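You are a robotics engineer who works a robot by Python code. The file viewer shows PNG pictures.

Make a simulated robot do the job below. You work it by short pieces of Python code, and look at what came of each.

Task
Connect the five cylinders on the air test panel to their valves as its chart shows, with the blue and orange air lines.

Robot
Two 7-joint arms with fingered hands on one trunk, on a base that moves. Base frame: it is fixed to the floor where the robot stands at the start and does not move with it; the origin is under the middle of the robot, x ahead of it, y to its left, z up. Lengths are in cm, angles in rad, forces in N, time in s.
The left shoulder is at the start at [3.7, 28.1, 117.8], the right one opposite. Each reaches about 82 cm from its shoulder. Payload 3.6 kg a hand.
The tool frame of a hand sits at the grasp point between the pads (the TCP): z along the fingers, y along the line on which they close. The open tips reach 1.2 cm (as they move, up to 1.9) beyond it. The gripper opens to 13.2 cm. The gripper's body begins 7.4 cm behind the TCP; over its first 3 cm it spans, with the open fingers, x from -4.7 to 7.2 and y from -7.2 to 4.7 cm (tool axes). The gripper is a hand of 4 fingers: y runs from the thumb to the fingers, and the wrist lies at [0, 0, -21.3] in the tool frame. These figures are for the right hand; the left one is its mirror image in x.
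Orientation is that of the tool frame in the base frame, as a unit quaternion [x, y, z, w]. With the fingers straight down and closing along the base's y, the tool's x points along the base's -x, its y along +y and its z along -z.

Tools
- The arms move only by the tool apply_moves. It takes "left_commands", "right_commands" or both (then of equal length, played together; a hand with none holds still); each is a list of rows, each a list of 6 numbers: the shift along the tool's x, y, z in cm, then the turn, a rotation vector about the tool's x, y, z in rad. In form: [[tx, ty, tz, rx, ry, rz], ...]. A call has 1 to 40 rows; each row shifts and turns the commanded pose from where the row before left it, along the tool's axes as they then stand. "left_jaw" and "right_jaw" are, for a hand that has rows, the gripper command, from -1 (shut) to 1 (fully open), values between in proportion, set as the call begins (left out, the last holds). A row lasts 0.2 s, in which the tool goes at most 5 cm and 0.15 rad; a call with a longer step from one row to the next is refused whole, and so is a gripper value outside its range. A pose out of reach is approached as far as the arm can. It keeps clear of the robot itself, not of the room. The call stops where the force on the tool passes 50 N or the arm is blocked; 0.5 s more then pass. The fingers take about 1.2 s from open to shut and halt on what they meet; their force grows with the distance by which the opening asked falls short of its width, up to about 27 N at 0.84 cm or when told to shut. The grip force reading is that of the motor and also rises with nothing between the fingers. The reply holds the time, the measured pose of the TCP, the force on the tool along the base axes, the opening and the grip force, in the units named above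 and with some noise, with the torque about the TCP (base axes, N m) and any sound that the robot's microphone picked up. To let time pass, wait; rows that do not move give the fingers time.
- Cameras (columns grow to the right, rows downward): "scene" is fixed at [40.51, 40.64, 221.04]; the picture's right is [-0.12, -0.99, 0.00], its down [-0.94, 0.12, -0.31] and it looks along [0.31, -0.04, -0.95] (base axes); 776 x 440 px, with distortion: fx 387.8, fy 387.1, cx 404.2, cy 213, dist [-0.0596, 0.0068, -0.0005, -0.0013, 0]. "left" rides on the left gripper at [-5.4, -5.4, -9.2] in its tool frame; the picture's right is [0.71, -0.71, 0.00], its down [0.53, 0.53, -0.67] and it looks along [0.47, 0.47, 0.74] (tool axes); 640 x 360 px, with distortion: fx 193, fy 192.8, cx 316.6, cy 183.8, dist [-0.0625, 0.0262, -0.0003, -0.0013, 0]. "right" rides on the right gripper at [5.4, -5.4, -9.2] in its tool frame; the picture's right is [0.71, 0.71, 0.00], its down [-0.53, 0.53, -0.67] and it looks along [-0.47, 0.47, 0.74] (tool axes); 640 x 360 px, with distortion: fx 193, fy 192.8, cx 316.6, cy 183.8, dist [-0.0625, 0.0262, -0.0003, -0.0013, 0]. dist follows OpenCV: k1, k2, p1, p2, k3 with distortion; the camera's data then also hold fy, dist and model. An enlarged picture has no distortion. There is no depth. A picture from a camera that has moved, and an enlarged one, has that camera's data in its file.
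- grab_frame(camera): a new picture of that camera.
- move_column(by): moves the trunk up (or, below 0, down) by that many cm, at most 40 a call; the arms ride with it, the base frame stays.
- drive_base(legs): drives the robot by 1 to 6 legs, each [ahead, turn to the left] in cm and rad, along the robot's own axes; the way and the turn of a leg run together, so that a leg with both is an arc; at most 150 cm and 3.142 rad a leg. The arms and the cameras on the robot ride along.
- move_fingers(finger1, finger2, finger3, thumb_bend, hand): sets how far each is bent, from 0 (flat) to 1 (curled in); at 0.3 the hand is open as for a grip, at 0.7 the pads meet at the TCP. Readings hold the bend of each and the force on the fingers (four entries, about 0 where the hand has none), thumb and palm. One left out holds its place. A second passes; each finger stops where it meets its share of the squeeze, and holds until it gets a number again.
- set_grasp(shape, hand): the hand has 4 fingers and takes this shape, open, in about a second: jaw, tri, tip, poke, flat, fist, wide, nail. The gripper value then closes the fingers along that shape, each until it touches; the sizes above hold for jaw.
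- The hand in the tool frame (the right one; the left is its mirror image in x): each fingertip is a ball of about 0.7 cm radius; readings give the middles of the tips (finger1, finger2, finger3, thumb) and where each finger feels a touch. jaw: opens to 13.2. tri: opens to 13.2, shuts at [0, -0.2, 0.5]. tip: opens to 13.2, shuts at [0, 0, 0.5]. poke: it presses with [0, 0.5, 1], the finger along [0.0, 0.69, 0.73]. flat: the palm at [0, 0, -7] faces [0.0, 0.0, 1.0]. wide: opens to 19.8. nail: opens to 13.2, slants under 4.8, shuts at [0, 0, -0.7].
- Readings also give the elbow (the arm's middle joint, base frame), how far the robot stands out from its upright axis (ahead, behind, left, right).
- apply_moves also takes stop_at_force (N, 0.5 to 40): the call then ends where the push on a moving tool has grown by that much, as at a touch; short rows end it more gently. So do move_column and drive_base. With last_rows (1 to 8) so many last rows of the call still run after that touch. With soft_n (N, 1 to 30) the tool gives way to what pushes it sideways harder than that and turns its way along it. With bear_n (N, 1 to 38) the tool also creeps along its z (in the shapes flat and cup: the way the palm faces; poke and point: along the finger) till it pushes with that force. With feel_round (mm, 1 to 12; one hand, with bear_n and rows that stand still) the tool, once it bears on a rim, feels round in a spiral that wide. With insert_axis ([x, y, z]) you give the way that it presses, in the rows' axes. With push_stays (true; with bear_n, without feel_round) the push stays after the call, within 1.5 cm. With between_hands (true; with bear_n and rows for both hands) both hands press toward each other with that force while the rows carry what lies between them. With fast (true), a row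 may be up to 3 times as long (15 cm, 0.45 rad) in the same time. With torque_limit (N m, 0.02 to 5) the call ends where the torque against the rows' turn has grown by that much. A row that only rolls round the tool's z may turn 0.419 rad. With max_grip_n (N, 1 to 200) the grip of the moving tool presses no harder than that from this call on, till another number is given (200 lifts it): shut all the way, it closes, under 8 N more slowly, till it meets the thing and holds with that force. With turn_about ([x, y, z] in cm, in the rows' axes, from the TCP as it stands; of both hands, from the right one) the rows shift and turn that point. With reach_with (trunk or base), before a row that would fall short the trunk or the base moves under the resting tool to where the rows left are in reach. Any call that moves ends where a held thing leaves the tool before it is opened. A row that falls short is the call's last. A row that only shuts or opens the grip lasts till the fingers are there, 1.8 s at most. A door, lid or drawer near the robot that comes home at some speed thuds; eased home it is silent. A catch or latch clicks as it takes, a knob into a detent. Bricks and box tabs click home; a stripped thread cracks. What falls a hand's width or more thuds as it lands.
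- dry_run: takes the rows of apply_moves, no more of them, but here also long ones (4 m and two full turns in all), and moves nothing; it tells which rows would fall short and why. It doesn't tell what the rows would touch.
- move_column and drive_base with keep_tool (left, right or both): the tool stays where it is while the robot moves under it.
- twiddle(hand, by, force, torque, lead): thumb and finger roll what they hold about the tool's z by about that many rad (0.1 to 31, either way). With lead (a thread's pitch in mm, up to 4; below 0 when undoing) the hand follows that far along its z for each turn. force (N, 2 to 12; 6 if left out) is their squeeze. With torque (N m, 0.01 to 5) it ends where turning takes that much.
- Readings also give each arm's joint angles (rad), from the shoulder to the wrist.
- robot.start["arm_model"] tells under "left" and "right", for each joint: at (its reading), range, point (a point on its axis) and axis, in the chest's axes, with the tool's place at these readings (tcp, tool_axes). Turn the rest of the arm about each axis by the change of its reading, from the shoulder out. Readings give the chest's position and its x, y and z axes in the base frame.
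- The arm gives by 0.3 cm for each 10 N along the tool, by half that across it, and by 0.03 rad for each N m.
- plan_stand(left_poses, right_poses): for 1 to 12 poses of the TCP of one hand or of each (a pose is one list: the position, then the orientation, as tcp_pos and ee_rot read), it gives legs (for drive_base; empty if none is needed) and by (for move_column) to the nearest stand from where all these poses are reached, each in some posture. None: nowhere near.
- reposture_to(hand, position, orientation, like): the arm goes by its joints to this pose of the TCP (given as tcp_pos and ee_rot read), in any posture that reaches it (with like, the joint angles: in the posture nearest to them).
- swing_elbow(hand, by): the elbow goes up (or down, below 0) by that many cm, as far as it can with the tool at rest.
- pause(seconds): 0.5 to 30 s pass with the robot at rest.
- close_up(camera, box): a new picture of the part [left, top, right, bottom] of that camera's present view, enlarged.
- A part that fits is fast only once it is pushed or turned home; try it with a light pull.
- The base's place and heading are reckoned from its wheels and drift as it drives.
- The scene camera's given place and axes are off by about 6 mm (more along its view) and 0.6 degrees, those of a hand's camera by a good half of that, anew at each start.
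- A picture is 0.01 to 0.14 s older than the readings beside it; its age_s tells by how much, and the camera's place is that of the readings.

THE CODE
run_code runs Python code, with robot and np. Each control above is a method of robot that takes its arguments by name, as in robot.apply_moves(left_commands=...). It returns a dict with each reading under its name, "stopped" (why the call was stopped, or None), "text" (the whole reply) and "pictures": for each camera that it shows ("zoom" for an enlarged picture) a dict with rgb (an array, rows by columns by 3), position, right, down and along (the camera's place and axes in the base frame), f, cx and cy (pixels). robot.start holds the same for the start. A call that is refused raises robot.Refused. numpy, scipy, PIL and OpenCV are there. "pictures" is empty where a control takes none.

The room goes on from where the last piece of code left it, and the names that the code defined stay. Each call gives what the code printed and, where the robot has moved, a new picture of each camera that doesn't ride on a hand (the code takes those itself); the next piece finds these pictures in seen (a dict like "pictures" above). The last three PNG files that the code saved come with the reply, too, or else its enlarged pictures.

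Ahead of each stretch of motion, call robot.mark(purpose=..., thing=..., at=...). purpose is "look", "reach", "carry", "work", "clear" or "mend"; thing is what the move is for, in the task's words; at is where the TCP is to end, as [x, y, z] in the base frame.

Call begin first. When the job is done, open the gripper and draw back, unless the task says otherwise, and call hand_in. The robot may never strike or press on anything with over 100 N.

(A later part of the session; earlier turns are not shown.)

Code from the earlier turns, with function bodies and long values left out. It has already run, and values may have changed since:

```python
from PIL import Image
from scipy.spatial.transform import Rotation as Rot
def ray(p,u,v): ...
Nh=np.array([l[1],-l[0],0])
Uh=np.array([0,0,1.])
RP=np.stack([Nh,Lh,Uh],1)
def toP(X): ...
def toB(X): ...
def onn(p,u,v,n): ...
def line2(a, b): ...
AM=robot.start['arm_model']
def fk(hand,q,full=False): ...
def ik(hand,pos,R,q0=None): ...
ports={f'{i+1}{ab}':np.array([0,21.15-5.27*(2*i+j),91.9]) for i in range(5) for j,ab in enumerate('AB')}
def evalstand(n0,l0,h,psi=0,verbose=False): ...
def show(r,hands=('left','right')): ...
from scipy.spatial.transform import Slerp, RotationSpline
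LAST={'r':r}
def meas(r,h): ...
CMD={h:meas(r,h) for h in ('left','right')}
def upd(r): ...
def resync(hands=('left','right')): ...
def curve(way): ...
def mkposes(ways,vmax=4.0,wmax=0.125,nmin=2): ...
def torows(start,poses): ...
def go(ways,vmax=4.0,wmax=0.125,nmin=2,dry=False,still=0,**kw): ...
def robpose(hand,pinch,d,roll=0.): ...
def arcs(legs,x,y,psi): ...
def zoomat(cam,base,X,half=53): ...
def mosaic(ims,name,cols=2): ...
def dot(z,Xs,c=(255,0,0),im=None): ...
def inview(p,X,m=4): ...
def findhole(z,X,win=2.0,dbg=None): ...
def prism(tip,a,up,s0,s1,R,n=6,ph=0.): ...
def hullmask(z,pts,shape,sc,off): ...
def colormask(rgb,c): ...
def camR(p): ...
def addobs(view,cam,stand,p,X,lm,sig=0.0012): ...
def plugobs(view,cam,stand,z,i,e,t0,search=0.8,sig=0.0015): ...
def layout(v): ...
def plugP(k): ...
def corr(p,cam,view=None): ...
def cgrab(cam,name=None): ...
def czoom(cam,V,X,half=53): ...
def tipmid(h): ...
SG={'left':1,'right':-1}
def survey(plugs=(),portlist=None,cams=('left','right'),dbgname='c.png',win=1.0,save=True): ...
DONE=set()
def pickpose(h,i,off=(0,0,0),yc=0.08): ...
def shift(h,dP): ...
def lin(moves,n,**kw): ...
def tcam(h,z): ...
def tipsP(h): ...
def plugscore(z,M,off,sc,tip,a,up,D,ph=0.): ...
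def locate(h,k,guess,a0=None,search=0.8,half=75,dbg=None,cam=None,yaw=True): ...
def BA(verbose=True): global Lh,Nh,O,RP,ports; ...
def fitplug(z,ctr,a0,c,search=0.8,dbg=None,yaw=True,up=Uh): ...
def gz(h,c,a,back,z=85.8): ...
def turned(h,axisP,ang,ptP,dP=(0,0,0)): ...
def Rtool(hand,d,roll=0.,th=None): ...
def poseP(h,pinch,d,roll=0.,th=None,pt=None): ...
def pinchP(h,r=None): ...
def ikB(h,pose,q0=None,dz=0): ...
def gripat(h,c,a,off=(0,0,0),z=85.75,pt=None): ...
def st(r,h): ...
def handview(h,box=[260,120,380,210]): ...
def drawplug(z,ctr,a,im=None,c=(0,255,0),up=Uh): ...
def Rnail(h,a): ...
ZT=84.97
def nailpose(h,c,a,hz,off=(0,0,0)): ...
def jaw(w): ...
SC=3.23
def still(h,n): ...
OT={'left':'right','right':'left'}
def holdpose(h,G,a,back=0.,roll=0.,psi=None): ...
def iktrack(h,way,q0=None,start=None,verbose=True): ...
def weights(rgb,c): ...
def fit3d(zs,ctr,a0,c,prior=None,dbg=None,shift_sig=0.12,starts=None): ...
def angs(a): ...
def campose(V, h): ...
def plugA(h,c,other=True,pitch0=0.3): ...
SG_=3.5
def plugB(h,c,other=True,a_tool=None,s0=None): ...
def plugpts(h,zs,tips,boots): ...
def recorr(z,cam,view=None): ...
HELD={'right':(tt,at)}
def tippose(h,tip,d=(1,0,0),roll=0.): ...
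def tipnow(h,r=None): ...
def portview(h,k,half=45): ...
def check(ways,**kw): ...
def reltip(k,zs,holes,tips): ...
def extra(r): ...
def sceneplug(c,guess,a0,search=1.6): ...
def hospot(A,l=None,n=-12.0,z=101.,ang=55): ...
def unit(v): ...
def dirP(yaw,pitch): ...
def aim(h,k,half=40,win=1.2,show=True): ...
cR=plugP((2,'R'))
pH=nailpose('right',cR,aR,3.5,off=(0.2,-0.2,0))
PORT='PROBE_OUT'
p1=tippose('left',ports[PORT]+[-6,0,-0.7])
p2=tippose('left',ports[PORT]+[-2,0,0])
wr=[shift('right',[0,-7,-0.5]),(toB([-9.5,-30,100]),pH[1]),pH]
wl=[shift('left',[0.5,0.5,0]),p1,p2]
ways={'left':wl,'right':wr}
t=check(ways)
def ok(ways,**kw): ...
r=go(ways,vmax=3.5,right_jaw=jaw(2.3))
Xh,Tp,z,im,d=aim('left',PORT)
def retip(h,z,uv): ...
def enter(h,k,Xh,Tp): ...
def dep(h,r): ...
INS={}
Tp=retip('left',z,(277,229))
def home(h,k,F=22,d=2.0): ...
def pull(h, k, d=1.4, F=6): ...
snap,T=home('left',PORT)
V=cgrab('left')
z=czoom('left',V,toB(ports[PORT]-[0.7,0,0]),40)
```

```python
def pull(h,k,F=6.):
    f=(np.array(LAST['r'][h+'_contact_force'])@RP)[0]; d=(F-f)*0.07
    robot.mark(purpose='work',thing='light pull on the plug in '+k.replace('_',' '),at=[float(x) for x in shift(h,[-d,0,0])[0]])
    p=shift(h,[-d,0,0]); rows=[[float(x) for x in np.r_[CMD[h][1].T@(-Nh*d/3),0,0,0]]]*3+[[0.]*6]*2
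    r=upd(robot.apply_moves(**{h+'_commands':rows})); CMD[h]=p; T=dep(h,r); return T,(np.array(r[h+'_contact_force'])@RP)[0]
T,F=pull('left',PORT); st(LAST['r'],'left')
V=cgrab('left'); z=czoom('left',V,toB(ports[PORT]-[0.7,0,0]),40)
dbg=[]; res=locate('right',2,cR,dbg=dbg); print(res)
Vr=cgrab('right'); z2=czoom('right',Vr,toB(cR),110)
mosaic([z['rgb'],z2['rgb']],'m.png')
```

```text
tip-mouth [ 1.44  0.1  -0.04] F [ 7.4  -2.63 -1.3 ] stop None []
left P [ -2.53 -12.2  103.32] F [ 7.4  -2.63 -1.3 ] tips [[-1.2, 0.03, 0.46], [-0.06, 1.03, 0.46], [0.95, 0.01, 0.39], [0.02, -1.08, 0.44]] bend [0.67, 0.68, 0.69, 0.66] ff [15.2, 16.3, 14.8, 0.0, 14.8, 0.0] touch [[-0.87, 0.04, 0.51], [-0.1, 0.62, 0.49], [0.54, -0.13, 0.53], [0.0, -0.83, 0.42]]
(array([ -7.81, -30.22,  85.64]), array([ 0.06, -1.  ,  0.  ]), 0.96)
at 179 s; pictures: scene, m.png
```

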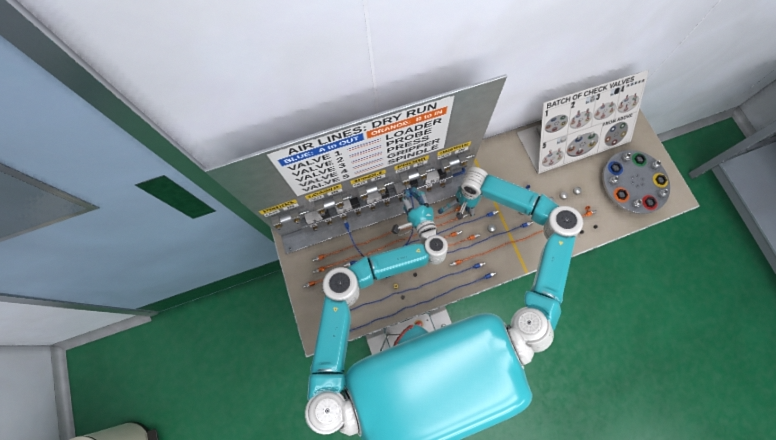

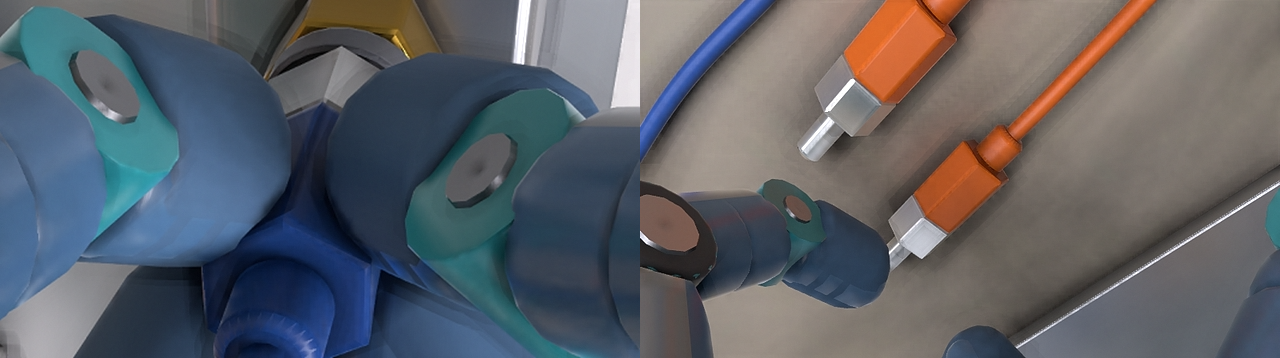

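```python
DONE.add('PROBE_OUT')
r=LAST['r']; print('chest',toP(np.array(r['chest position'])),np.array(r['chest axes'])@RP)
print(np.array(AM['left']['range']).T)
for (n,l,z_,ang) in [(-12,-15,101,55),(-20,-15,102,60),(-20,-15,102,75),(-22,-12,103,70),(-22,-18,103,70),(-24,-10,103,80),(-22,-5,103,75),(-22,0,103,80)]:
    pA,G_,a_=hospot('right',l,n,z_,ang)
    qa,ea,ma,ja=ikB('right',pA); out=[]
    for back in (0,10):
        qb,eb,mb,jb=ikB('left',holdpose('left',G_,a_,back)); out.append((round(eb,2),round(mb,2),np.round(qb,2),np.round(jb[3]),np.round(jb[5])))
    print((n,l,z_,ang),'A',round(ea,2),round(ma,2),np.round(qa,2)); print('   B',out[0]); print('   Bw',out[1])
```

```text
chest [-57.21   0.87 116.09] [[ 1.    0.01 -0.03]
 [-0.01  1.    0.  ]
 [ 0.03 -0.    1.  ]]
[[-1.15 -0.4  -2.57  0.03 -2.86 -2.01 -3.  ]
 [ 2.97  2.57  2.57  2.51  2.86  2.01  3.  ]]
(-12, -15, 101, 55) A 0.0 0.59 [ 1.71  0.91 -1.49  1.75  1.81 -1.42  0.56]
   B (np.float64(0.0), np.float64(0.61), array([ 1.18,  0.41, -1.31,  1.9 , -0.07, -0.75, -1.02]), array([-25.,  33., 106.]), array([-25.,   4., 106.]))
   Bw (np.float64(0.0), np.float64(0.22), array([ 0.94,  0.59, -1.14,  2.29,  0.03, -0.88, -1.29]), array([-29.,  40., 102.]), array([-31.,  12., 107.]))
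(-20, -15, 102, 60) A 0.0 0.43 [ 1.74  1.01 -1.46  2.08  1.82 -1.4   0.87]
   B (np.float64(0.0), np.float64(0.39), array([ 1.04,  0.37, -1.24,  2.13, -0.02, -0.88, -1.24]), array([-27.,  33., 102.]), array([-31.,   5., 107.]))
   Bw (np.float64(0.0), np.float64(0.03), array([ 0.57,  0.39, -0.92,  2.48,  0.2 , -1.03, -1.8 ]), array([-37.,  37.,  92.]), array([-36.,  13., 108.]))
(-20, -15, 102, 75) A 0.0 0.43 [ 1.72  1.01 -1.44  2.08  1.81 -1.42  1.14]
   B (np.float64(0.0), np.float64(0.48), array([ 1.14,  0.51, -1.28,  2.03,  0.21, -0.45, -1.35]), array([-25.,  36., 106.]), array([-26.,   7., 107.]))
   Bw (np.float64(0.0), np.float64(0.19), array([ 0.97,  0.8 , -1.13,  2.32,  0.44, -0.45, -1.58]), array([-30.,  45., 106.]), array([-28.,  17., 108.]))
(-22, -12, 103, 70) A 0.0 0.41 [ 1.8   0.94 -1.46  2.1   1.85 -1.39  1.15]
   B (np.float64(0.0), np.float64(0.3), array([ 0.98,  0.52, -1.16,  2.21,  0.23, -0.67, -1.47]), array([-28.,  38., 102.]), array([-30.,  10., 108.]))
   Bw (np.float64(0.0), np.float64(0.01), array([ 0.56,  0.6 , -0.75,  2.5 ,  0.64, -0.83, -2.02]), array([-37.,  43.,  95.]), array([-33.,  19., 109.]))
(-22, -18, 103, 70) A 0.0 0.33 [ 1.78  1.14 -1.49  2.19  1.86 -1.38  1.03]
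   B (np.float64(0.0), np.float64(0.45), array([ 1.26,  0.4 , -1.37,  2.06,  0.  , -0.68, -1.05]), array([-24.,  32., 108.]), array([-30.,   4., 108.]))
   Bw (np.float64(0.0), np.float64(0.12), array([ 0.75,  0.48, -0.95,  2.4 ,  0.4 , -0.85, -1.78]), array([-32.,  39.,  97.]), array([-33.,  13., 109.]))
(-24, -10, 103, 80) A 0.0 0.38 [ 1.74  0.87 -1.35  2.14  1.82 -1.45  1.44]
   B (np.float64(0.0), np.float64(0.29), array([ 1.1 ,  0.69, -1.26,  2.23,  0.32, -0.39, -1.44]), array([-27.,  42., 107.]), array([-28.,  13., 108.]))
   Bw (np.float64(0.0), np.float64(0.07), array([ 0.98,  1.04, -1.15,  2.44,  0.6 , -0.26, -1.68]), array([-33.,  51., 110.]), array([-30.,  22., 109.]))
(-22, -5, 103, 75) A 0.0 0.56 [ 1.8   0.71 -1.4   1.96  1.84 -1.43  1.34]
   B (np.float64(0.0), np.float64(0.21), array([ 0.99,  0.82, -1.17,  2.3 ,  0.39, -0.4 , -1.53]), array([-30.,  46., 106.]), array([-28.,  17., 108.]))
   Bw (np.float64(0.0), np.float64(0.02), array([ 0.87,  1.21, -1.07,  2.5 ,  0.61, -0.21, -1.69]), array([-37.,  55., 111.]), array([-30.,  27., 109.]))
(-22, 0, 103, 80) A 0.0 0.64 [ 1.9   0.56 -1.47  1.82  1.89 -1.37  1.43]
   B (np.float64(0.0), np.float64(0.21), array([ 1.12,  1.06, -1.33,  2.3 ,  0.21, -0.09, -1.28]), array([-32.,  51., 113.]), array([-26.,  23., 108.]))
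   Bw (np.float64(0.0), np.float64(0.12), array([ 0.85,  1.4 , -1.06,  2.39, -0.34,  0.21, -0.72]), array([-41.,  57., 115.]), array([-28.,  32., 109.]))
at 179 s; pictures: none, as the robot has not moved
```

```python
HO=dict(l=-17,n=-20,z=103,ang=65)
poseA,G,aP=hospot('right',**HO); pW=holdpose('left',G,aP,9)
def letgo(h):
    r=lin({h:[0.35,0,0]},2,**{h+'_jaw':jaw(3.8)}); return r
base=shift('left',[0.35,0,0])
def rel(p,d): return (p[0]+RP@np.array(d,float),p[1])
Rm=Slerp([0,1],Rot.from_matrix([base[1],pW[1]]))(0.25).as_matrix()
wl=[rel(base,[-2.6,0,1.2]),(rel(base,[-9,1,4.5])[0],Rm),pW]
print(toP(pW[0])); iktrack('left',wl); ok({'left':wl})
robot.mark(purpose='clear',thing='blue air line plug in PROBE OUT',at=[float(x) for x in pW[0]])
r=letgo('left'); st(r,'left')
r=go({'left':wl},vmax=3.0); st(r,'left')
S=cgrab('scene'); z=czoom('scene',S,toB([-12,-3,90]),130); Image.fromarray(z['rgb']).save('z.png')
V=cgrab('left','l.png')
```

```text
[-24.6   -7.12 105.23]
left err 0.00 min|q6| 1.70 [ 1.51 -0.04 -1.33  1.4   0.05 -1.7  -0.71] elbow [-25.01  16.52 112.41]
left err 0.00 min|q6| 1.69 [ 1.51  0.15 -1.31  1.86  0.08 -1.69 -0.77] elbow [-23.02  22.11 113.82]
left err 0.00 min|q6| 0.86 [ 1.34  0.67 -1.48  2.39 -0.13 -0.86 -0.81] elbow [-24.2   38.98 113.16]
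left P [ -2.67 -12.27 103.39] F [-0.06  0.63  0.1 ] tips [[-1.84, 0.01, 0.53], [-0.05, 1.69, 0.46], [1.49, -0.05, 0.5], [0.02, -1.94, 0.5]] bend [0.63, 0.64, 0.65, 0.62] ff [0.1, 0.0, 0.1, 0.0, 0.0, 0.0] touch None
left P [-24.46  -7.18 103.73] F [-0.09 -0.39  0.5 ] tips [[-2.45, -0.08, 0.48], [-0.03, 2.62, 0.48], [2.56, 0.0, 0.54], [0.03, -2.48, 0.43]] bend [0.59, 0.58, 0.59, 0.58] ff [0.1, 0.1, 0.0, 0.1, 0.0, 0.1] touch None
at 183 s; pictures: scene, z.png, l.png
```

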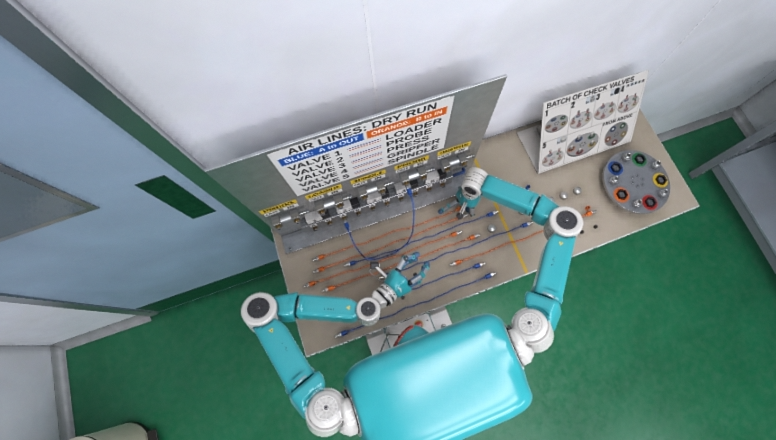

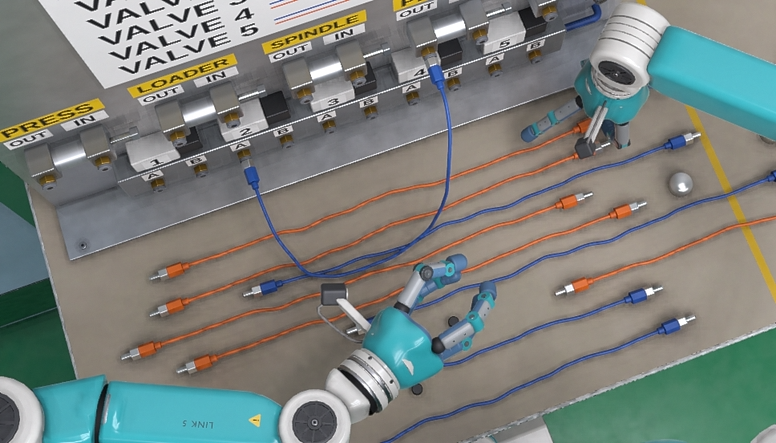

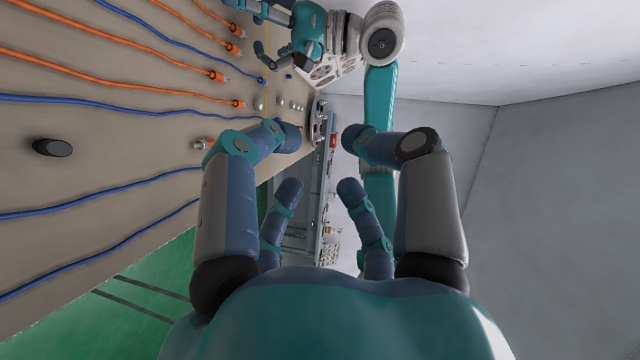

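```python
HELD0={'left':HELD['left'],'right':(HELD['left'][0]*[-1,1,1],HELD['left'][1]*[-1,1,1])}
Hs=dict(HELD); HELD.update(HELD0)
qL=np.array([1.48,-0.06,-1.35,1.36,0.03,-1.67,-0.7])
for kk in ['1A','2B','3B','4A','4B','PRESS_OUT','PRESS_IN','PROBE_IN','SPINDLE_IN']:
    for dn in (-4,2.3):
        q,e,m,j=ikB('left',tippose('left',ports[kk]+[dn,0,0]),q0=qL); print(kk,dn,'err %.2f margin %.2f'%(e,m),np.round(q,2),'elbow',np.round(j[3]))
for kk in ['4A','4B']:
    ways={'left':[tippose('left',ports[kk]+[-12,0,4]),tippose('left',ports[kk]+[-3,0,0]),tippose('left',ports[kk]+[2.5,0,0])]}
    out,rows=mkposes(ways); print(kk,robot.dry_run(left_commands=rows['left'][:40])['text'][:600])
HELD.update(Hs)
```

```text
1A -4 err 0.00 margin 0.35 [ 1.09  0.89 -1.69  2.17 -0.39 -1.55 -0.4 ] elbow [-30.  47. 109.]
1A 2.3 err 0.00 margin 0.55 [ 1.02  0.86 -1.5   1.96 -0.35 -1.33 -0.49] elbow [-30.  47. 107.]
2B -4 err 0.00 margin 0.43 [ 0.8   0.35 -1.27  1.88 -0.54 -1.58 -0.88] elbow [-32.  34.  96.]
2B 2.3 err 0.00 margin 0.48 [ 1.16  0.4  -1.53  1.69 -0.24 -1.52 -0.53] elbow [-25.  33. 105.]
3B -4 err 0.00 margin 0.32 [ 1.11  0.07 -1.48  1.54 -0.31 -1.69 -0.63] elbow [-27.  23. 101.]
3B 2.3 err 0.00 margin 0.47 [ 1.22  0.07 -1.51  1.34 -0.2  -1.51 -0.55] elbow [-26.  22. 104.]
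4A -4 err 0.00 margin 0.29 [ 1.14 -0.11 -1.45  1.32 -0.31 -1.63 -0.64] elbow [-29.  18. 101.]
4A 2.3 err 0.00 margin 0.28 [ 1.22 -0.12 -1.44  1.09 -0.24 -1.43 -0.59] elbow [-28.  17. 104.]
4B -4 err 0.00 margin 0.10 [ 1.25 -0.3  -1.5   1.02 -0.2  -1.55 -0.56] elbow [-31.  12. 104.]
4B 2.3 err 0.00 margin 0.05 [ 1.34 -0.35 -1.53  0.71 -0.1  -1.31 -0.5 ] elbow [-31.  10. 106.]
PRESS_OUT -4 err 0.00 margin 0.10 [ 0.38  0.99 -0.47  2.41 -0.06 -1.21 -1.23] elbow [-44.  54. 100.]
PRESS_OUT 2.3 err 0.00 margin 0.32 [ 0.61  1.05 -0.66  2.19 -0.03 -1.11 -1.1 ] elbow [-39.  54. 104.]
PRESS_IN -4 err 0.00 margin 0.11 [ 0.51  0.79 -0.61  2.4  -0.18 -1.39 -1.3 ] elbow [-39.  49.  97.]
PRESS_IN 2.3 err 0.00 margin 0.33 [ 0.72  0.88 -0.76  2.18 -0.1  -1.28 -1.13] elbow [-35.  50. 102.]
PROBE_IN -4 err 0.00 margin 0.15 [ 1.86 -0.25 -1.65  1.13  0.49 -1.58 -0.38] elbow [-29.   9. 119.]
PROBE_IN 2.3 err 0.00 margin 0.12 [ 1.73 -0.28 -1.55  0.86  0.32 -1.39 -0.55] elbow [-29.   9. 116.]
SPINDLE_IN -4 err 0.00 margin 0.20 [ 1.16  0.11 -1.18  1.79 -0.29 -1.81 -0.98] elbow [-26.  24. 104.]
SPINDLE_IN 2.3 err 0.00 margin 0.39 [ 1.24  0.15 -1.18  1.6  -0.19 -1.62 -0.91] elbow [-25.  25. 106.]
4A left hand would fall short: row 4, 5, 6, 7, 8, 9, 10 (row 4: the arm would meet the robot's body; short by 0.3 cm and 0.035 rad; another posture of the arm reaches the last pose; with reach_with the robot looks for a place from which the rows are in reach)
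left fingertips at the last pose, as now bent (base frame): [[84.0, 36.1, 90.3], [84.7, 32.6, 90.2], [85.4, 32.8, 93.8], [84.6, 36.3, 93.8]]
4B left hand would fall short: row 4, 5, 6, 7, 8, 9, 10 (row 4: the arm would meet the robot's body; short by 1.3 cm and 0.087 rad; no clear posture reaches the last pose from here; it does with the tool turned by [-0.052, -0.017, -0.262] rad about the base axes; with reach_with the robot looks for a place from which the rows are in reach)
left fingertips at the last pose, as now bent (base frame): [[85.1, 31.0, 90.3], [85.9, 27.5, 90.2], [86.6, 27.7, 93.8], [85.8, 31.1, 93.8]]
at 183 s; pictures: scene
```

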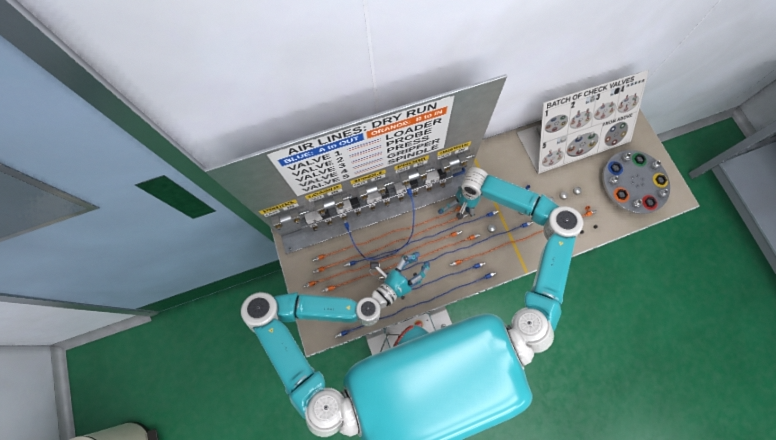

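```python
def brief(r,h):
    t=np.array(r[h+'_fingertips']); print(h,'TCP',toP(meas(r,h)[0]),'F',np.array(r[h+'_contact_force'])@RP,'ff',r[h+'_finger forces'],'tips',t[1].round(2),t[3].round(2),'side',t[0,0],t[2,0],[l for l in extra(r) if 'heard' in l],r['stopped'] or '')
def descend(h,c,a,thing,off=(0,0,0),w=None):
    tgt=nailpose(h,c,a,0.45,off); mid=nailpose(h,c,a,1.7,off)
    robot.mark(purpose='reach',thing=thing,at=[float(x) for x in tgt[0]])
    kw={} if w is None else {h+'_jaw':jaw(w)}
    r=go({h:[mid,tgt]},vmax=1.0,**kw); brief(r,h); return r
def pinch(h):
    r=upd(robot.apply_moves(**still(h,3),bear_n=3.5)); brief(r,h)
    r=upd(robot.apply_moves(**still(h,6),**{h+'_jaw':-1},max_grip_n=5,bear_n=3.5)); brief(r,h); print(r[h+'_touch']); resync([h]); return r
def handview(h,half=100,name='z.png'):
    V=cgrab(h); z=czoom(h,V,meas(LAST['r'],h)[0],half)
    if name: Image.fromarray(z['rgb']).save(name)
    return z
c2,a2,_=res
r=descend('right',c2,a2,'right plug of an orange air line',off=(0.2,-0.12,0))
z=handview('right')
```

```text
right TCP [ -7.41 -31.69  85.2 ] F [-0.82 -0.43  1.5 ] ff [0.1, 0.0, 0.0, 0.0, 0.9, 0.1] tips [ 0.    1.8  -0.68] [ 0.   -1.8  -0.73] side 9.67 -9.61 []
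at 185 s; pictures: scene, z.png
```

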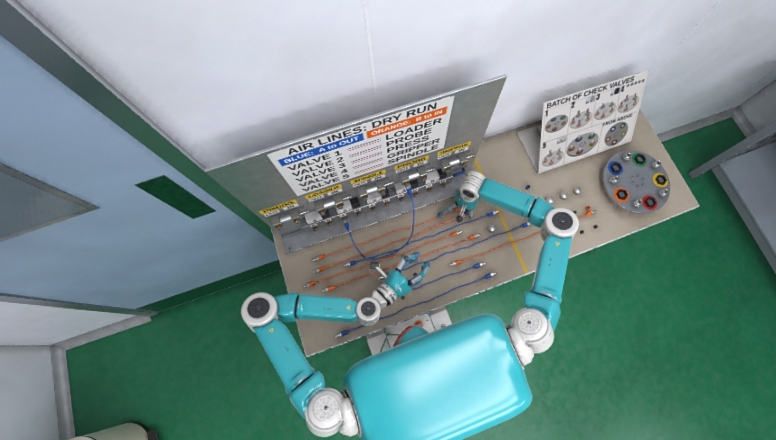

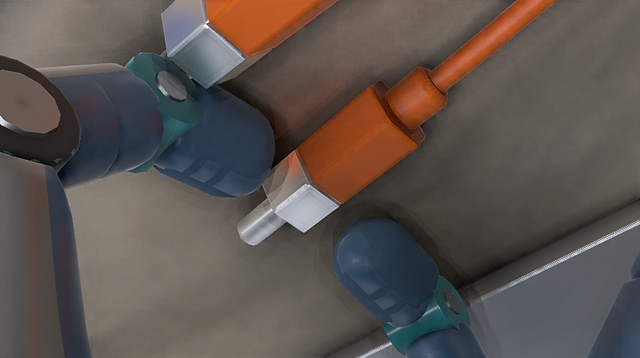

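```python
r=pinch('right'); z1=handview('right',name=None)
def lift(h,thing,to,d=(0,0,2.5)):
    robot.mark(purpose='carry',thing=thing,at=[float(x) for x in to[0]])
    r=lin({h:list(d)},3); brief(r,h); print(r[h+'_touch']); return r
def good(r,h):
    t=np.array(r[h+'_fingertips']); f=r[h+'_finger forces']; return t[1,1]-t[3,1]>1.8 and f[1]>3 and f[4]>3
if good(r,'right'):
    r=lift('right','right plug of an orange air line',poseA)
z2=handview('right',name=None); mosaic([z1['rgb'],z2['rgb']],'m.png')
```

```text
right TCP [ -7.56 -31.62  85.23] F [-0.21 -1.8   1.8 ] ff [0.1, 0.1, 0.1, 0.0, 2.2, 0.1] tips [ 0.    1.8  -0.68] [ 0.03 -1.75 -0.63] side 9.67 -9.61 [] 
right TCP [ -7.37 -31.58  85.3 ] F [-0.14  0.75  3.4 ] ff [0.0, 2.9, 1.8, 0.0, 3.0, 0.0] tips [ 0.06  1.16 -0.66] [-0.05 -1.24 -0.69] side 9.11 -8.8 [] 
[None, [-0.07, 0.72, -0.49], [-8.79, -0.04, 0.21], [-0.06, -0.82, -0.49]]
at 188 s; pictures: scene, m.png
```

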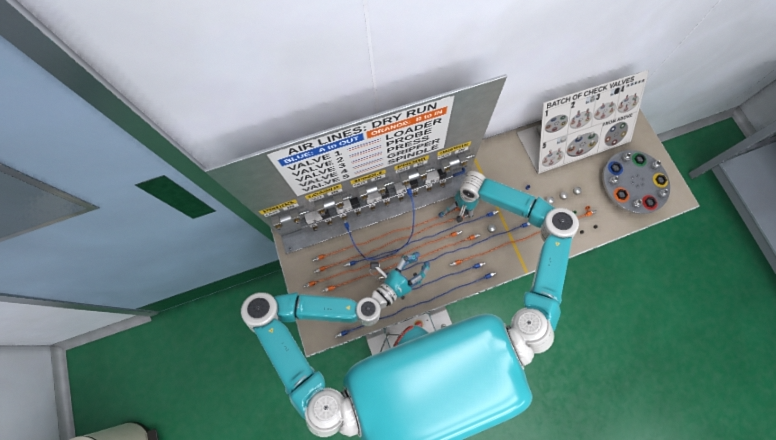

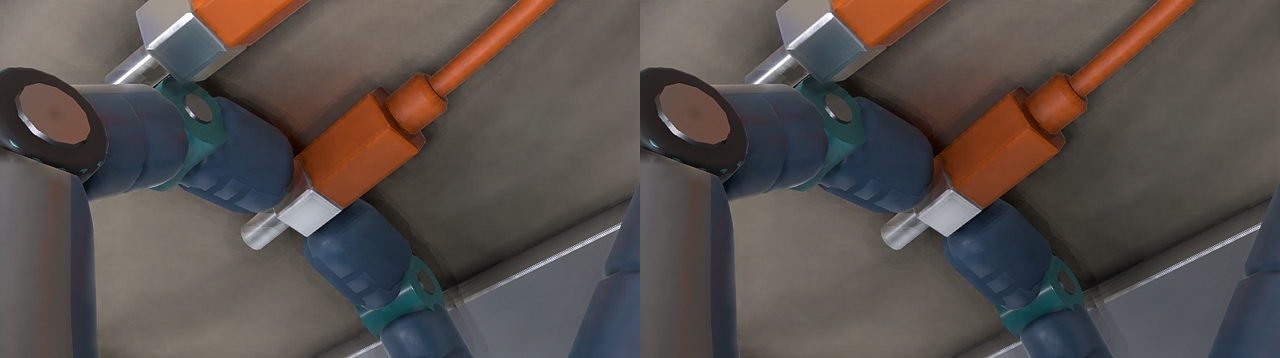

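```python
r=lift('right','right plug of an orange air line',poseA)
z2=handview('right')
```

```text
right TCP [ -7.5  -31.84  87.55] F [ 0.51 -0.01  0.6 ] ff [0.1, 2.1, 0.0, 0.0, 2.0, 0.1] tips [ 0.06  1.16 -0.66] [-0.05 -1.24 -0.69] side 8.69 -8.52 [] 
[None, [-0.09, 0.66, -0.39], None, [0.17, -0.69, -0.39]]
at 189 s; pictures: scene, z.png
```

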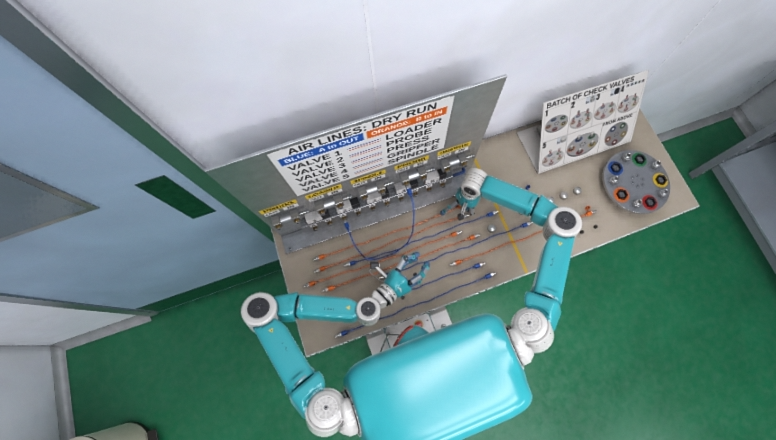

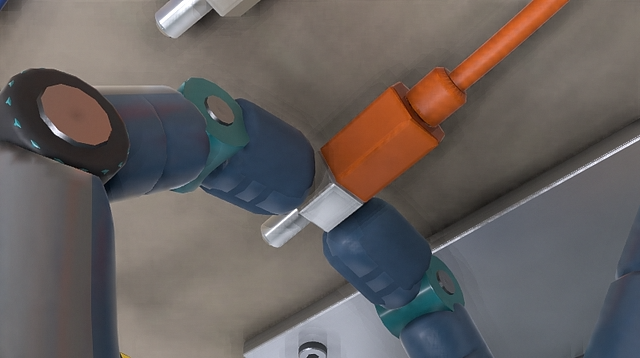

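```python
r=lin({'right':[-0.3,0.3,1.2]},3,right_jaw=-1,max_grip_n=6); brief(r,'right'); print(r['right_touch'])
z2=handview('right')
```

```text
right TCP [ -7.72 -31.41  88.88] F [ 0.54 -0.33  0.8 ] ff [0.1, 2.2, 0.0, 0.0, 2.2, 0.1] tips [ 0.06  1.16 -0.66] [-0.05 -1.24 -0.69] side 8.6 -8.58 [] 
[None, [-0.07, 0.64, -0.39], None, [0.15, -0.64, -0.34]]
at 190 s; pictures: scene, z.png
```

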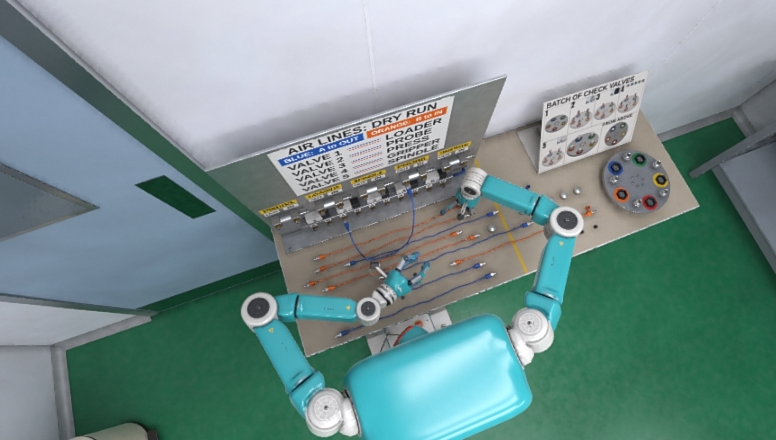

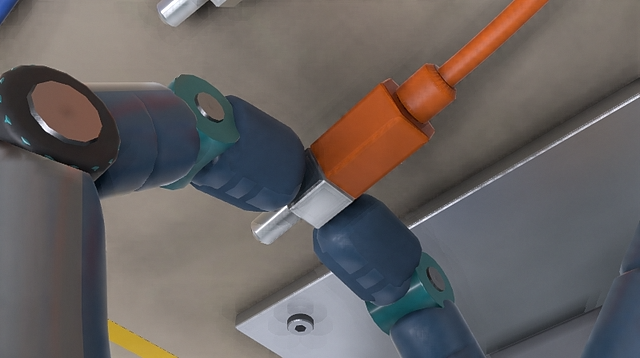

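```python
p=toP(CMD['right'][0]); tgt=(toB([-6.6,-31.7,ZT+0.5]),CMD['right'][1])
robot.mark(purpose='mend',thing='right plug of an orange air line (loose pinch)',at=[float(x) for x in tgt[0]])
r=go({'right':[tgt]},vmax=1.2); brief(r,'right')
r=upd(robot.apply_moves(**still('right',3),right_jaw=jaw(2.0),bear_n=3.5)); brief(r,'right')
z1=handview('right',name=None)
r=upd(robot.apply_moves(**still('right',8),right_jaw=-1,max_grip_n=5,bear_n=3.5)); brief(r,'right'); print(r['right_touch']); resync(['right'])
z2=handview('right',name=None); mosaic([z1['rgb'],z2['rgb']],'m.png')
```

```text
right TCP [ -6.65 -31.9   85.36] F [-0.42  0.4   2.5 ] ff [0.0, 2.2, 1.0, 0.0, 2.3, 0.0] tips [ 0.06  1.16 -0.66] [-0.05 -1.24 -0.69] side 8.7 -8.58 [] 
right TCP [ -6.75 -31.73  84.94] F [-0.26  1.09  0.2 ] ff [0.0, 0.0, 0.1, 0.1, 0.1, 0.0] tips [ 0.03  1.69 -0.68] [ 0.03 -1.68 -0.59] side 9.65 -9.26 [] 
right TCP [ -6.69 -31.78  85.07] F [-0.14 -1.51  4.6 ] ff [1.6, 4.8, 2.1, 0.0, 4.7, 0.0] tips [-0.03  1.3  -0.65] [ 0.11 -1.16 -0.68] side 9.08 -9.13 [] 
[[9.09, 0.09, 0.04], [0.02, 0.83, -0.65], [-9.11, 0.02, 0.11], [0.04, -0.74, -0.65]]
at 196 s; pictures: scene, m.png
```

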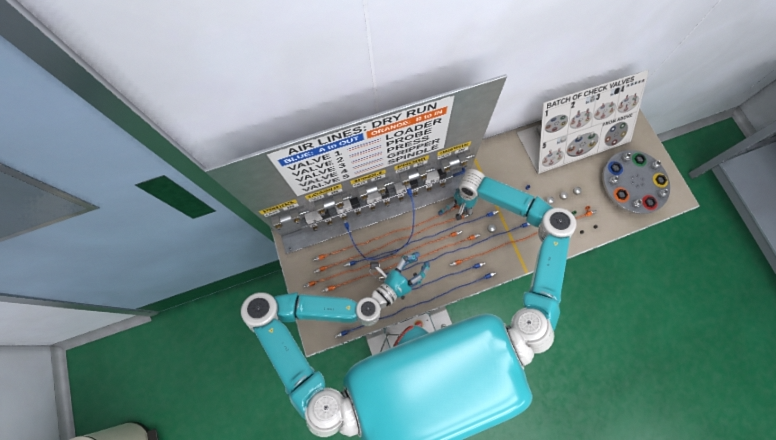

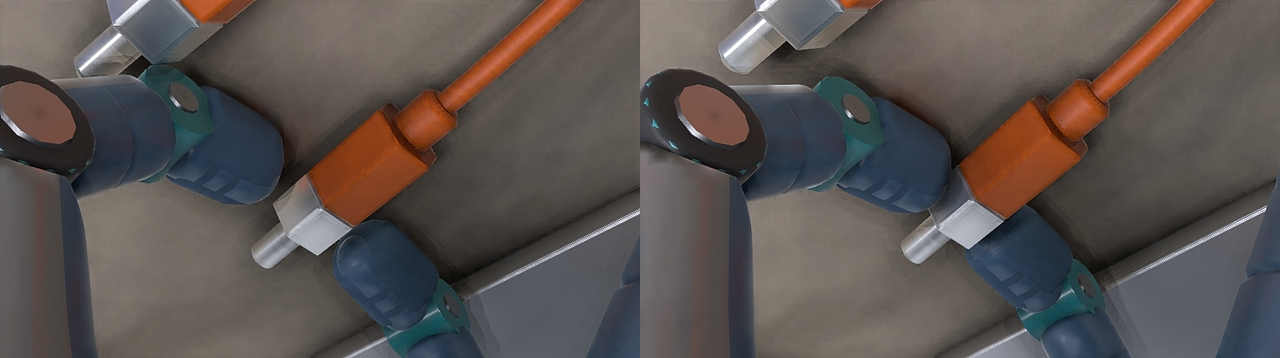

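```python
r=lift('right','right plug of an orange air line',poseA)
if good(r,'right'):
    Rm=Slerp([0,1],Rot.from_matrix([CMD['right'][1],poseA[1]]))(0.3).as_matrix()
    w=[(toB([-11,-28,95]),Rm),poseA]; ok({'right':w})
    r=go({'right':w},vmax=3.0); brief(r,'right')
    cc,aa,dbg=plugA('right','o',pitch0=0.2); V=cgrab('left')
    mosaic(dbg+[V['rgb']],'m.png')
```

```text
right TCP [ -6.74 -31.69  87.41] F [-0.58 -0.28  0.3 ] ff [0.0, 4.2, 0.0, 0.0, 3.9, 0.1] tips [-0.03  1.3  -0.65] [-0.01 -1.04 -0.69] side 8.67 -8.74 [] 
[None, [-0.04, 0.86, -0.63], None, [0.03, -0.69, -0.85]]
right TCP [-19.93 -17.18 102.89] F [-0.46 -0.2  -0.5 ] ff [0.0, 3.2, 0.0, 0.0, 3.2, 0.1] tips [-0.03  1.08 -0.81] [-0.01 -1.04 -0.69] side 8.67 -8.74 [] 
A-held: centre [-20.49 -16.01 102.67] yaw/pitch [-64.49  35.63] q 6.43 shift [-0.01  0.08] pinch at s=1.62
at 200 s; pictures: scene, m.png
```

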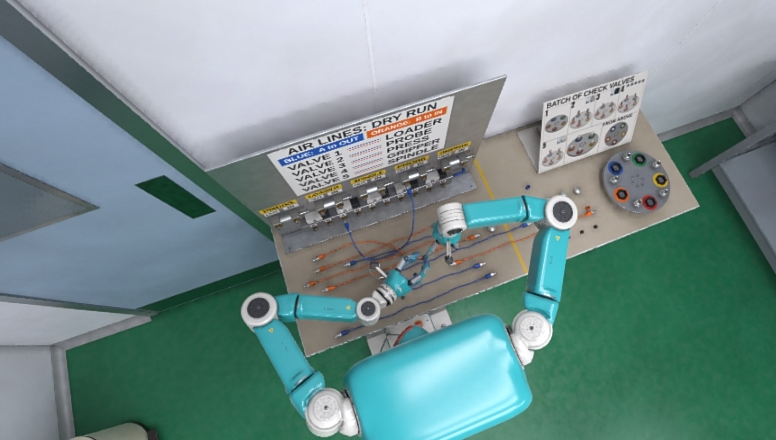

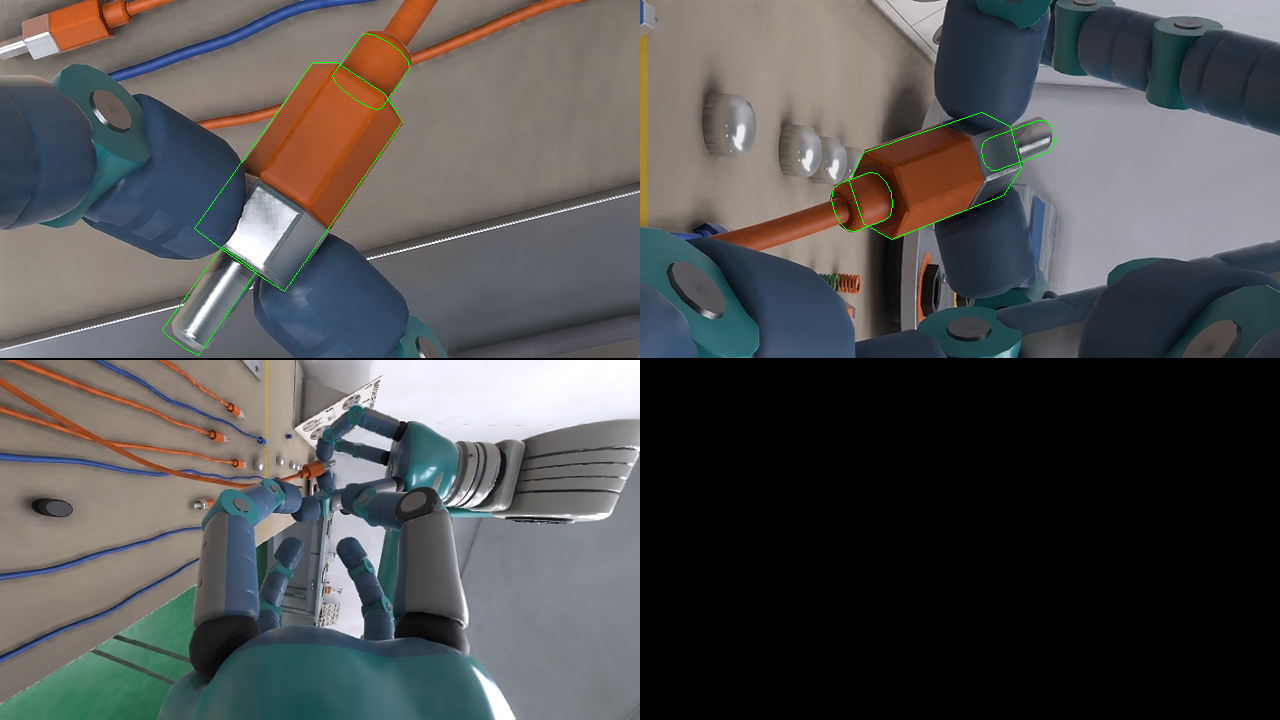

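```python
def tiltA(pose,h,deg):
    p,R=pose; a=R[:,0]*SG[h]; Q=Rot.from_rotvec(np.cross(Uh,a)*np.radians(deg)).as_matrix(); pin=p+R@np.array([0,0,-0.7]); return (pin+Q@(p-pin),Q@R)
pA=tiltA(CMD['right'],'right',15); print(angs(pA[1][:,0]*-1))
aP=dirP(-64.5,28); pin=toP(cc+aa*(SC-1.62)); G=pin-aP*(SG_-1.62)
pB2=holdpose('left',G,aP,4.0); pB=holdpose('left',G,aP,0)
ways={'left':[pB2],'right':[pA]}; ok(ways); iktrack('left',[pB2,pB])
robot.mark(purpose='reach',thing='right plug of an orange air line (hand-over)',at=[float(x) for x in pB[0]])
r=go(ways,vmax=2.0,wmax=0.08,left_jaw=jaw(4.8)); brief(r,'left'); brief(r,'right')
cc,aa,dbg=plugA('right','o',pitch0=0.7); V=cgrab('left'); z1=czoom('left',V,toB(G),130)
mosaic(dbg+[z1['rgb']],'m.png')
```

```text
[-65. -15.]
left err 0.01 min|q6| 0.64 [ 0.96  0.46 -1.39  2.09 -0.7  -0.64 -0.74] elbow [-28.51  36.31 100.11]
left err 0.00 min|q6| 0.62 [ 1.01  0.35 -1.37  1.96 -0.67 -0.62 -0.72] elbow [-27.45  32.79 100.56]
left TCP [-22.79 -11.55 102.08] F [-0.79  0.59 -0.1 ] ff [0.1, 0.0, 0.0, 0.1, 0.1, 0.0] tips [0.01 3.09 0.48] [-0.08 -3.04  0.59] side -3.01 3.07 [] 
right TCP [-20.   -17.06 102.89] F [-0.3   0.48  0.1 ] ff [0.0, 3.1, 0.0, 0.0, 3.1, 0.0] tips [-0.03  1.08 -0.81] [-0.01 -1.04 -0.69] side 8.67 -8.74 [] 
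A-held: centre [-20.61 -15.8  102.95] yaw/pitch [-64.16  22.33] q 5.94 shift [0.02 0.06] pinch at s=1.63
at 202 s; pictures: scene, m.png
```

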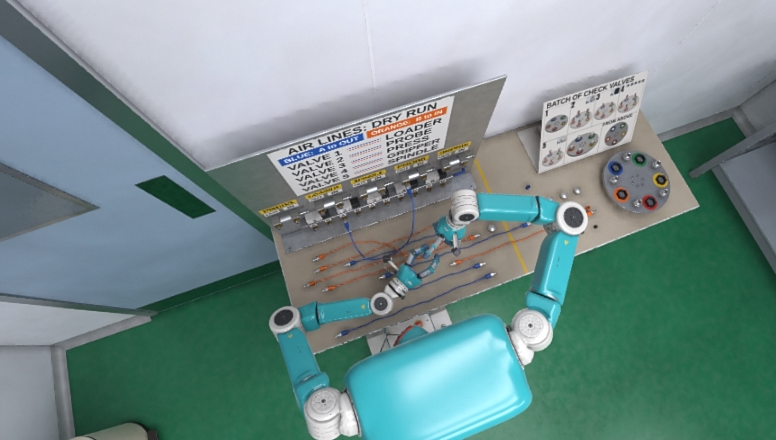

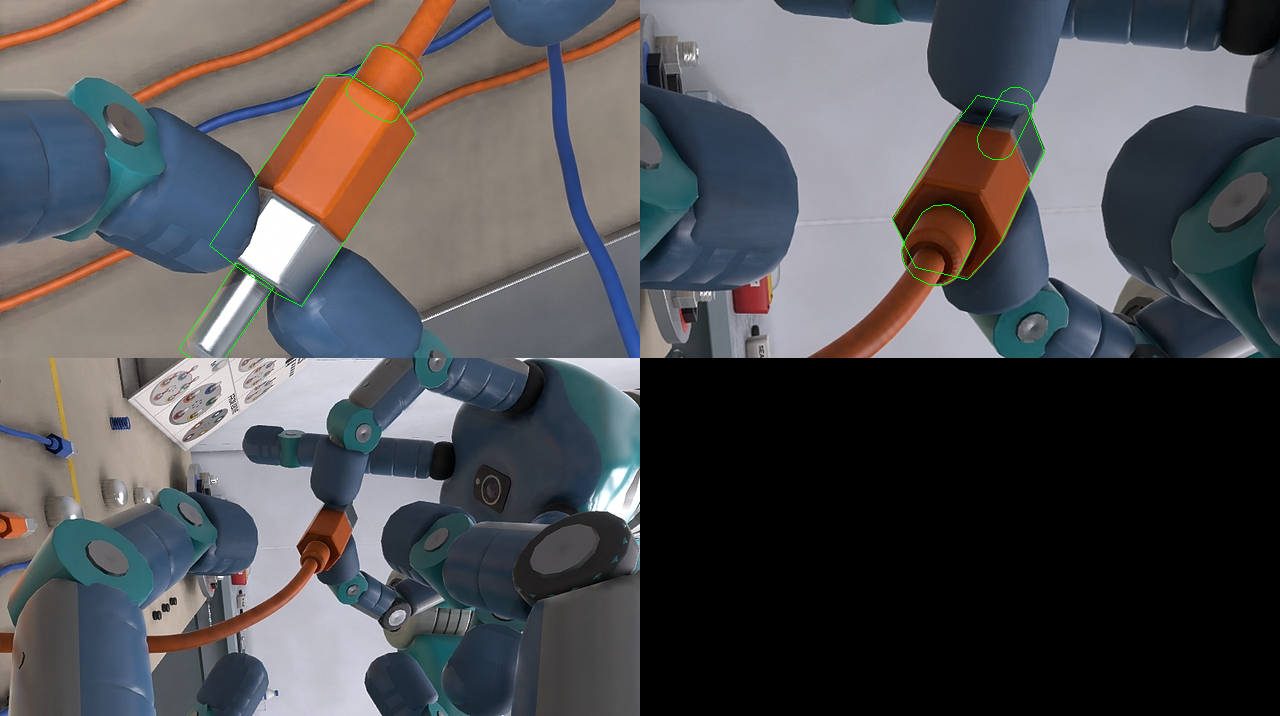

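```python
def takeover(B,cc,aa,thing):
    A=OT[B]; aP=aa@RP; G=toP(cc)-aP*(SG_-SC)
    pB=holdpose(B,G,aP,0); pB2=holdpose(B,G,aP,2.2)
    cur=CMD[B][0]; far=np.linalg.norm(cur-pB[0])
    ok({B:[pB2,pB]}); robot.mark(purpose='reach',thing=thing,at=[float(x) for x in pB[0]])
    if far>5:
        r=go({B:[pB2]},vmax=3.0,**{B+'_jaw':jaw(4.8)}); brief(r,B); brief(r,A)
        r=go({B:[pB]},vmax=1.3,**{B+'_jaw':jaw(3.6)})
    else: r=go({B:[pB2,pB]},vmax=1.3,**{B+'_jaw':jaw(3.8)})
    brief(r,B); brief(r,A)
    fB=r[B+'_finger forces']; fA=r[A+'_finger forces']
    if max(fB)>2.5 or fA[1]<1.5: print('NOT closing'); return r,aP
    r=upd(robot.apply_moves(**still(B,5),**{B+'_jaw':-1},max_grip_n=16)); brief(r,B); brief(r,A); print(r[B+'_fingertips'],r[B+'_touch'])
    return r,aP
def both(X,h1=110,h2=130,name='m.png'):
    Vl=cgrab('left'); Vr=cgrab('right'); z1=czoom('left',Vl,X,h1); z2=czoom('right',Vr,X,h2); mosaic([z1['rgb'],z2['rgb']],name); return z1,z2
r,aP=takeover('left',cc,aa,'right plug of an orange air line (hand-over)')
_=both(cc)
```

```text
left TCP [-21.07 -14.99 102.69] F [-0.49 -0.81 -0.3 ] ff [0.1, 0.0, 0.0, 0.0, 0.0, 0.0] tips [0.05 2.61 0.54] [-0.05 -2.57  0.55] side -2.66 2.58 [] 
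right TCP [-20.01 -17.07 102.89] F [-0.3   0.48 -0.4 ] ff [0.0, 3.1, 0.1, 0.0, 3.2, 0.1] tips [-0.03  1.08 -0.81] [-0.01 -1.04 -0.69] side 8.67 -8.74 [] 
left TCP [-21.08 -14.99 102.72] F [0.45 0.61 0.1 ] ff [12.1, 10.8, 9.7, 0.0, 12.0, 0.0] tips [-0.02  1.18  0.45] [ 0.02 -1.07  0.53] side -1.23 1.04 [] 
right TCP [-20.02 -17.08 102.86] F [ 0.46 -0.21  0.1 ] ff [0.1, 2.9, 0.1, 0.0, 3.5, 0.0] tips [ 0.03  1.14 -0.71] [-0.01 -1.04 -0.69] side 8.67 -8.74 [] 
[[-1.23, -0.03, 0.59], [-0.02, 1.18, 0.45], [1.04, 0.02, 0.41], [0.02, -1.07, 0.53]] [[-0.83, -0.09, 0.48], [0.0, 0.74, 0.45], [0.58, 0.13, 0.64], [-0.11, -0.69, 0.61]]
at 206 s; pictures: scene, m.png
```

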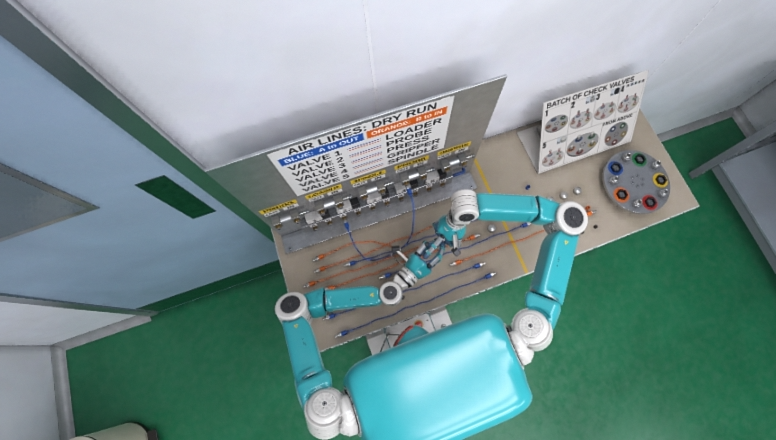

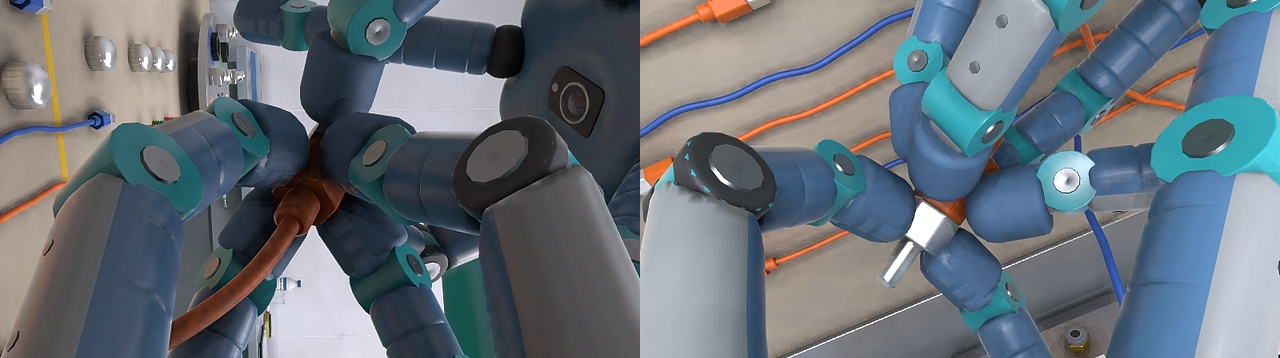

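```python
def giveup(A,aP,thing):
    aH=unit([aP[0],aP[1],0]); B=OT[A]
    w=[shift(A,[0,0,0.01]),shift(A,aH*1.0+[0,0,0.6]),shift(A,aH*1.8+[0,0,3.0]),shift(A,aH*4+[0,0,7])]
    ok({A:w},vmax=2.5,nmin=1); robot.mark(purpose='clear',thing=thing,at=[float(x) for x in w[-1][0]])
    r=go({A:w},vmax=2.5,nmin=1,**{A+'_jaw':jaw(2.6)}); brief(r,B); brief(r,A); return r
def inhand(B):
    Vh=cgrab(B); p,R=campose(Vh,B); ctr=p+R@np.array([0.1*SG[B],-0.1,1.4])
    zs=[czoom(B,Vh,ctr,55),czoom(OT[B],cgrab(OT[B]),ctr,53)]
    return zs
r=giveup('right',aP,'right plug of an orange air line (hand-over)')
zs=inhand('left'); mosaic([z['rgb'] for z in zs],'m.png')
S=cgrab('scene'); z=czoom('scene',S,toB([-12,-3,90]),130); Image.fromarray(z['rgb']).save('z.png')
```

```text
left TCP [-21.08 -15.   102.69] F [ 0.77  0.23 -0.2 ] ff [15.3, 13.8, 12.0, 0.0, 14.4, 0.1] tips [0.01 1.16 0.5 ] [ 0.01 -1.05  0.36] side -1.23 1.04 [] 
right TCP [-18.25 -20.52 109.95] F [ 0.19 -0.04 -0.3 ] ff [0.0, 0.0, 0.0, 0.1, 0.0, 0.0] tips [-0.03  1.99 -0.73] [-0.03 -2.05 -0.68] side 9.39 -9.57 []
at 208 s; pictures: scene, m.png, z.png
```

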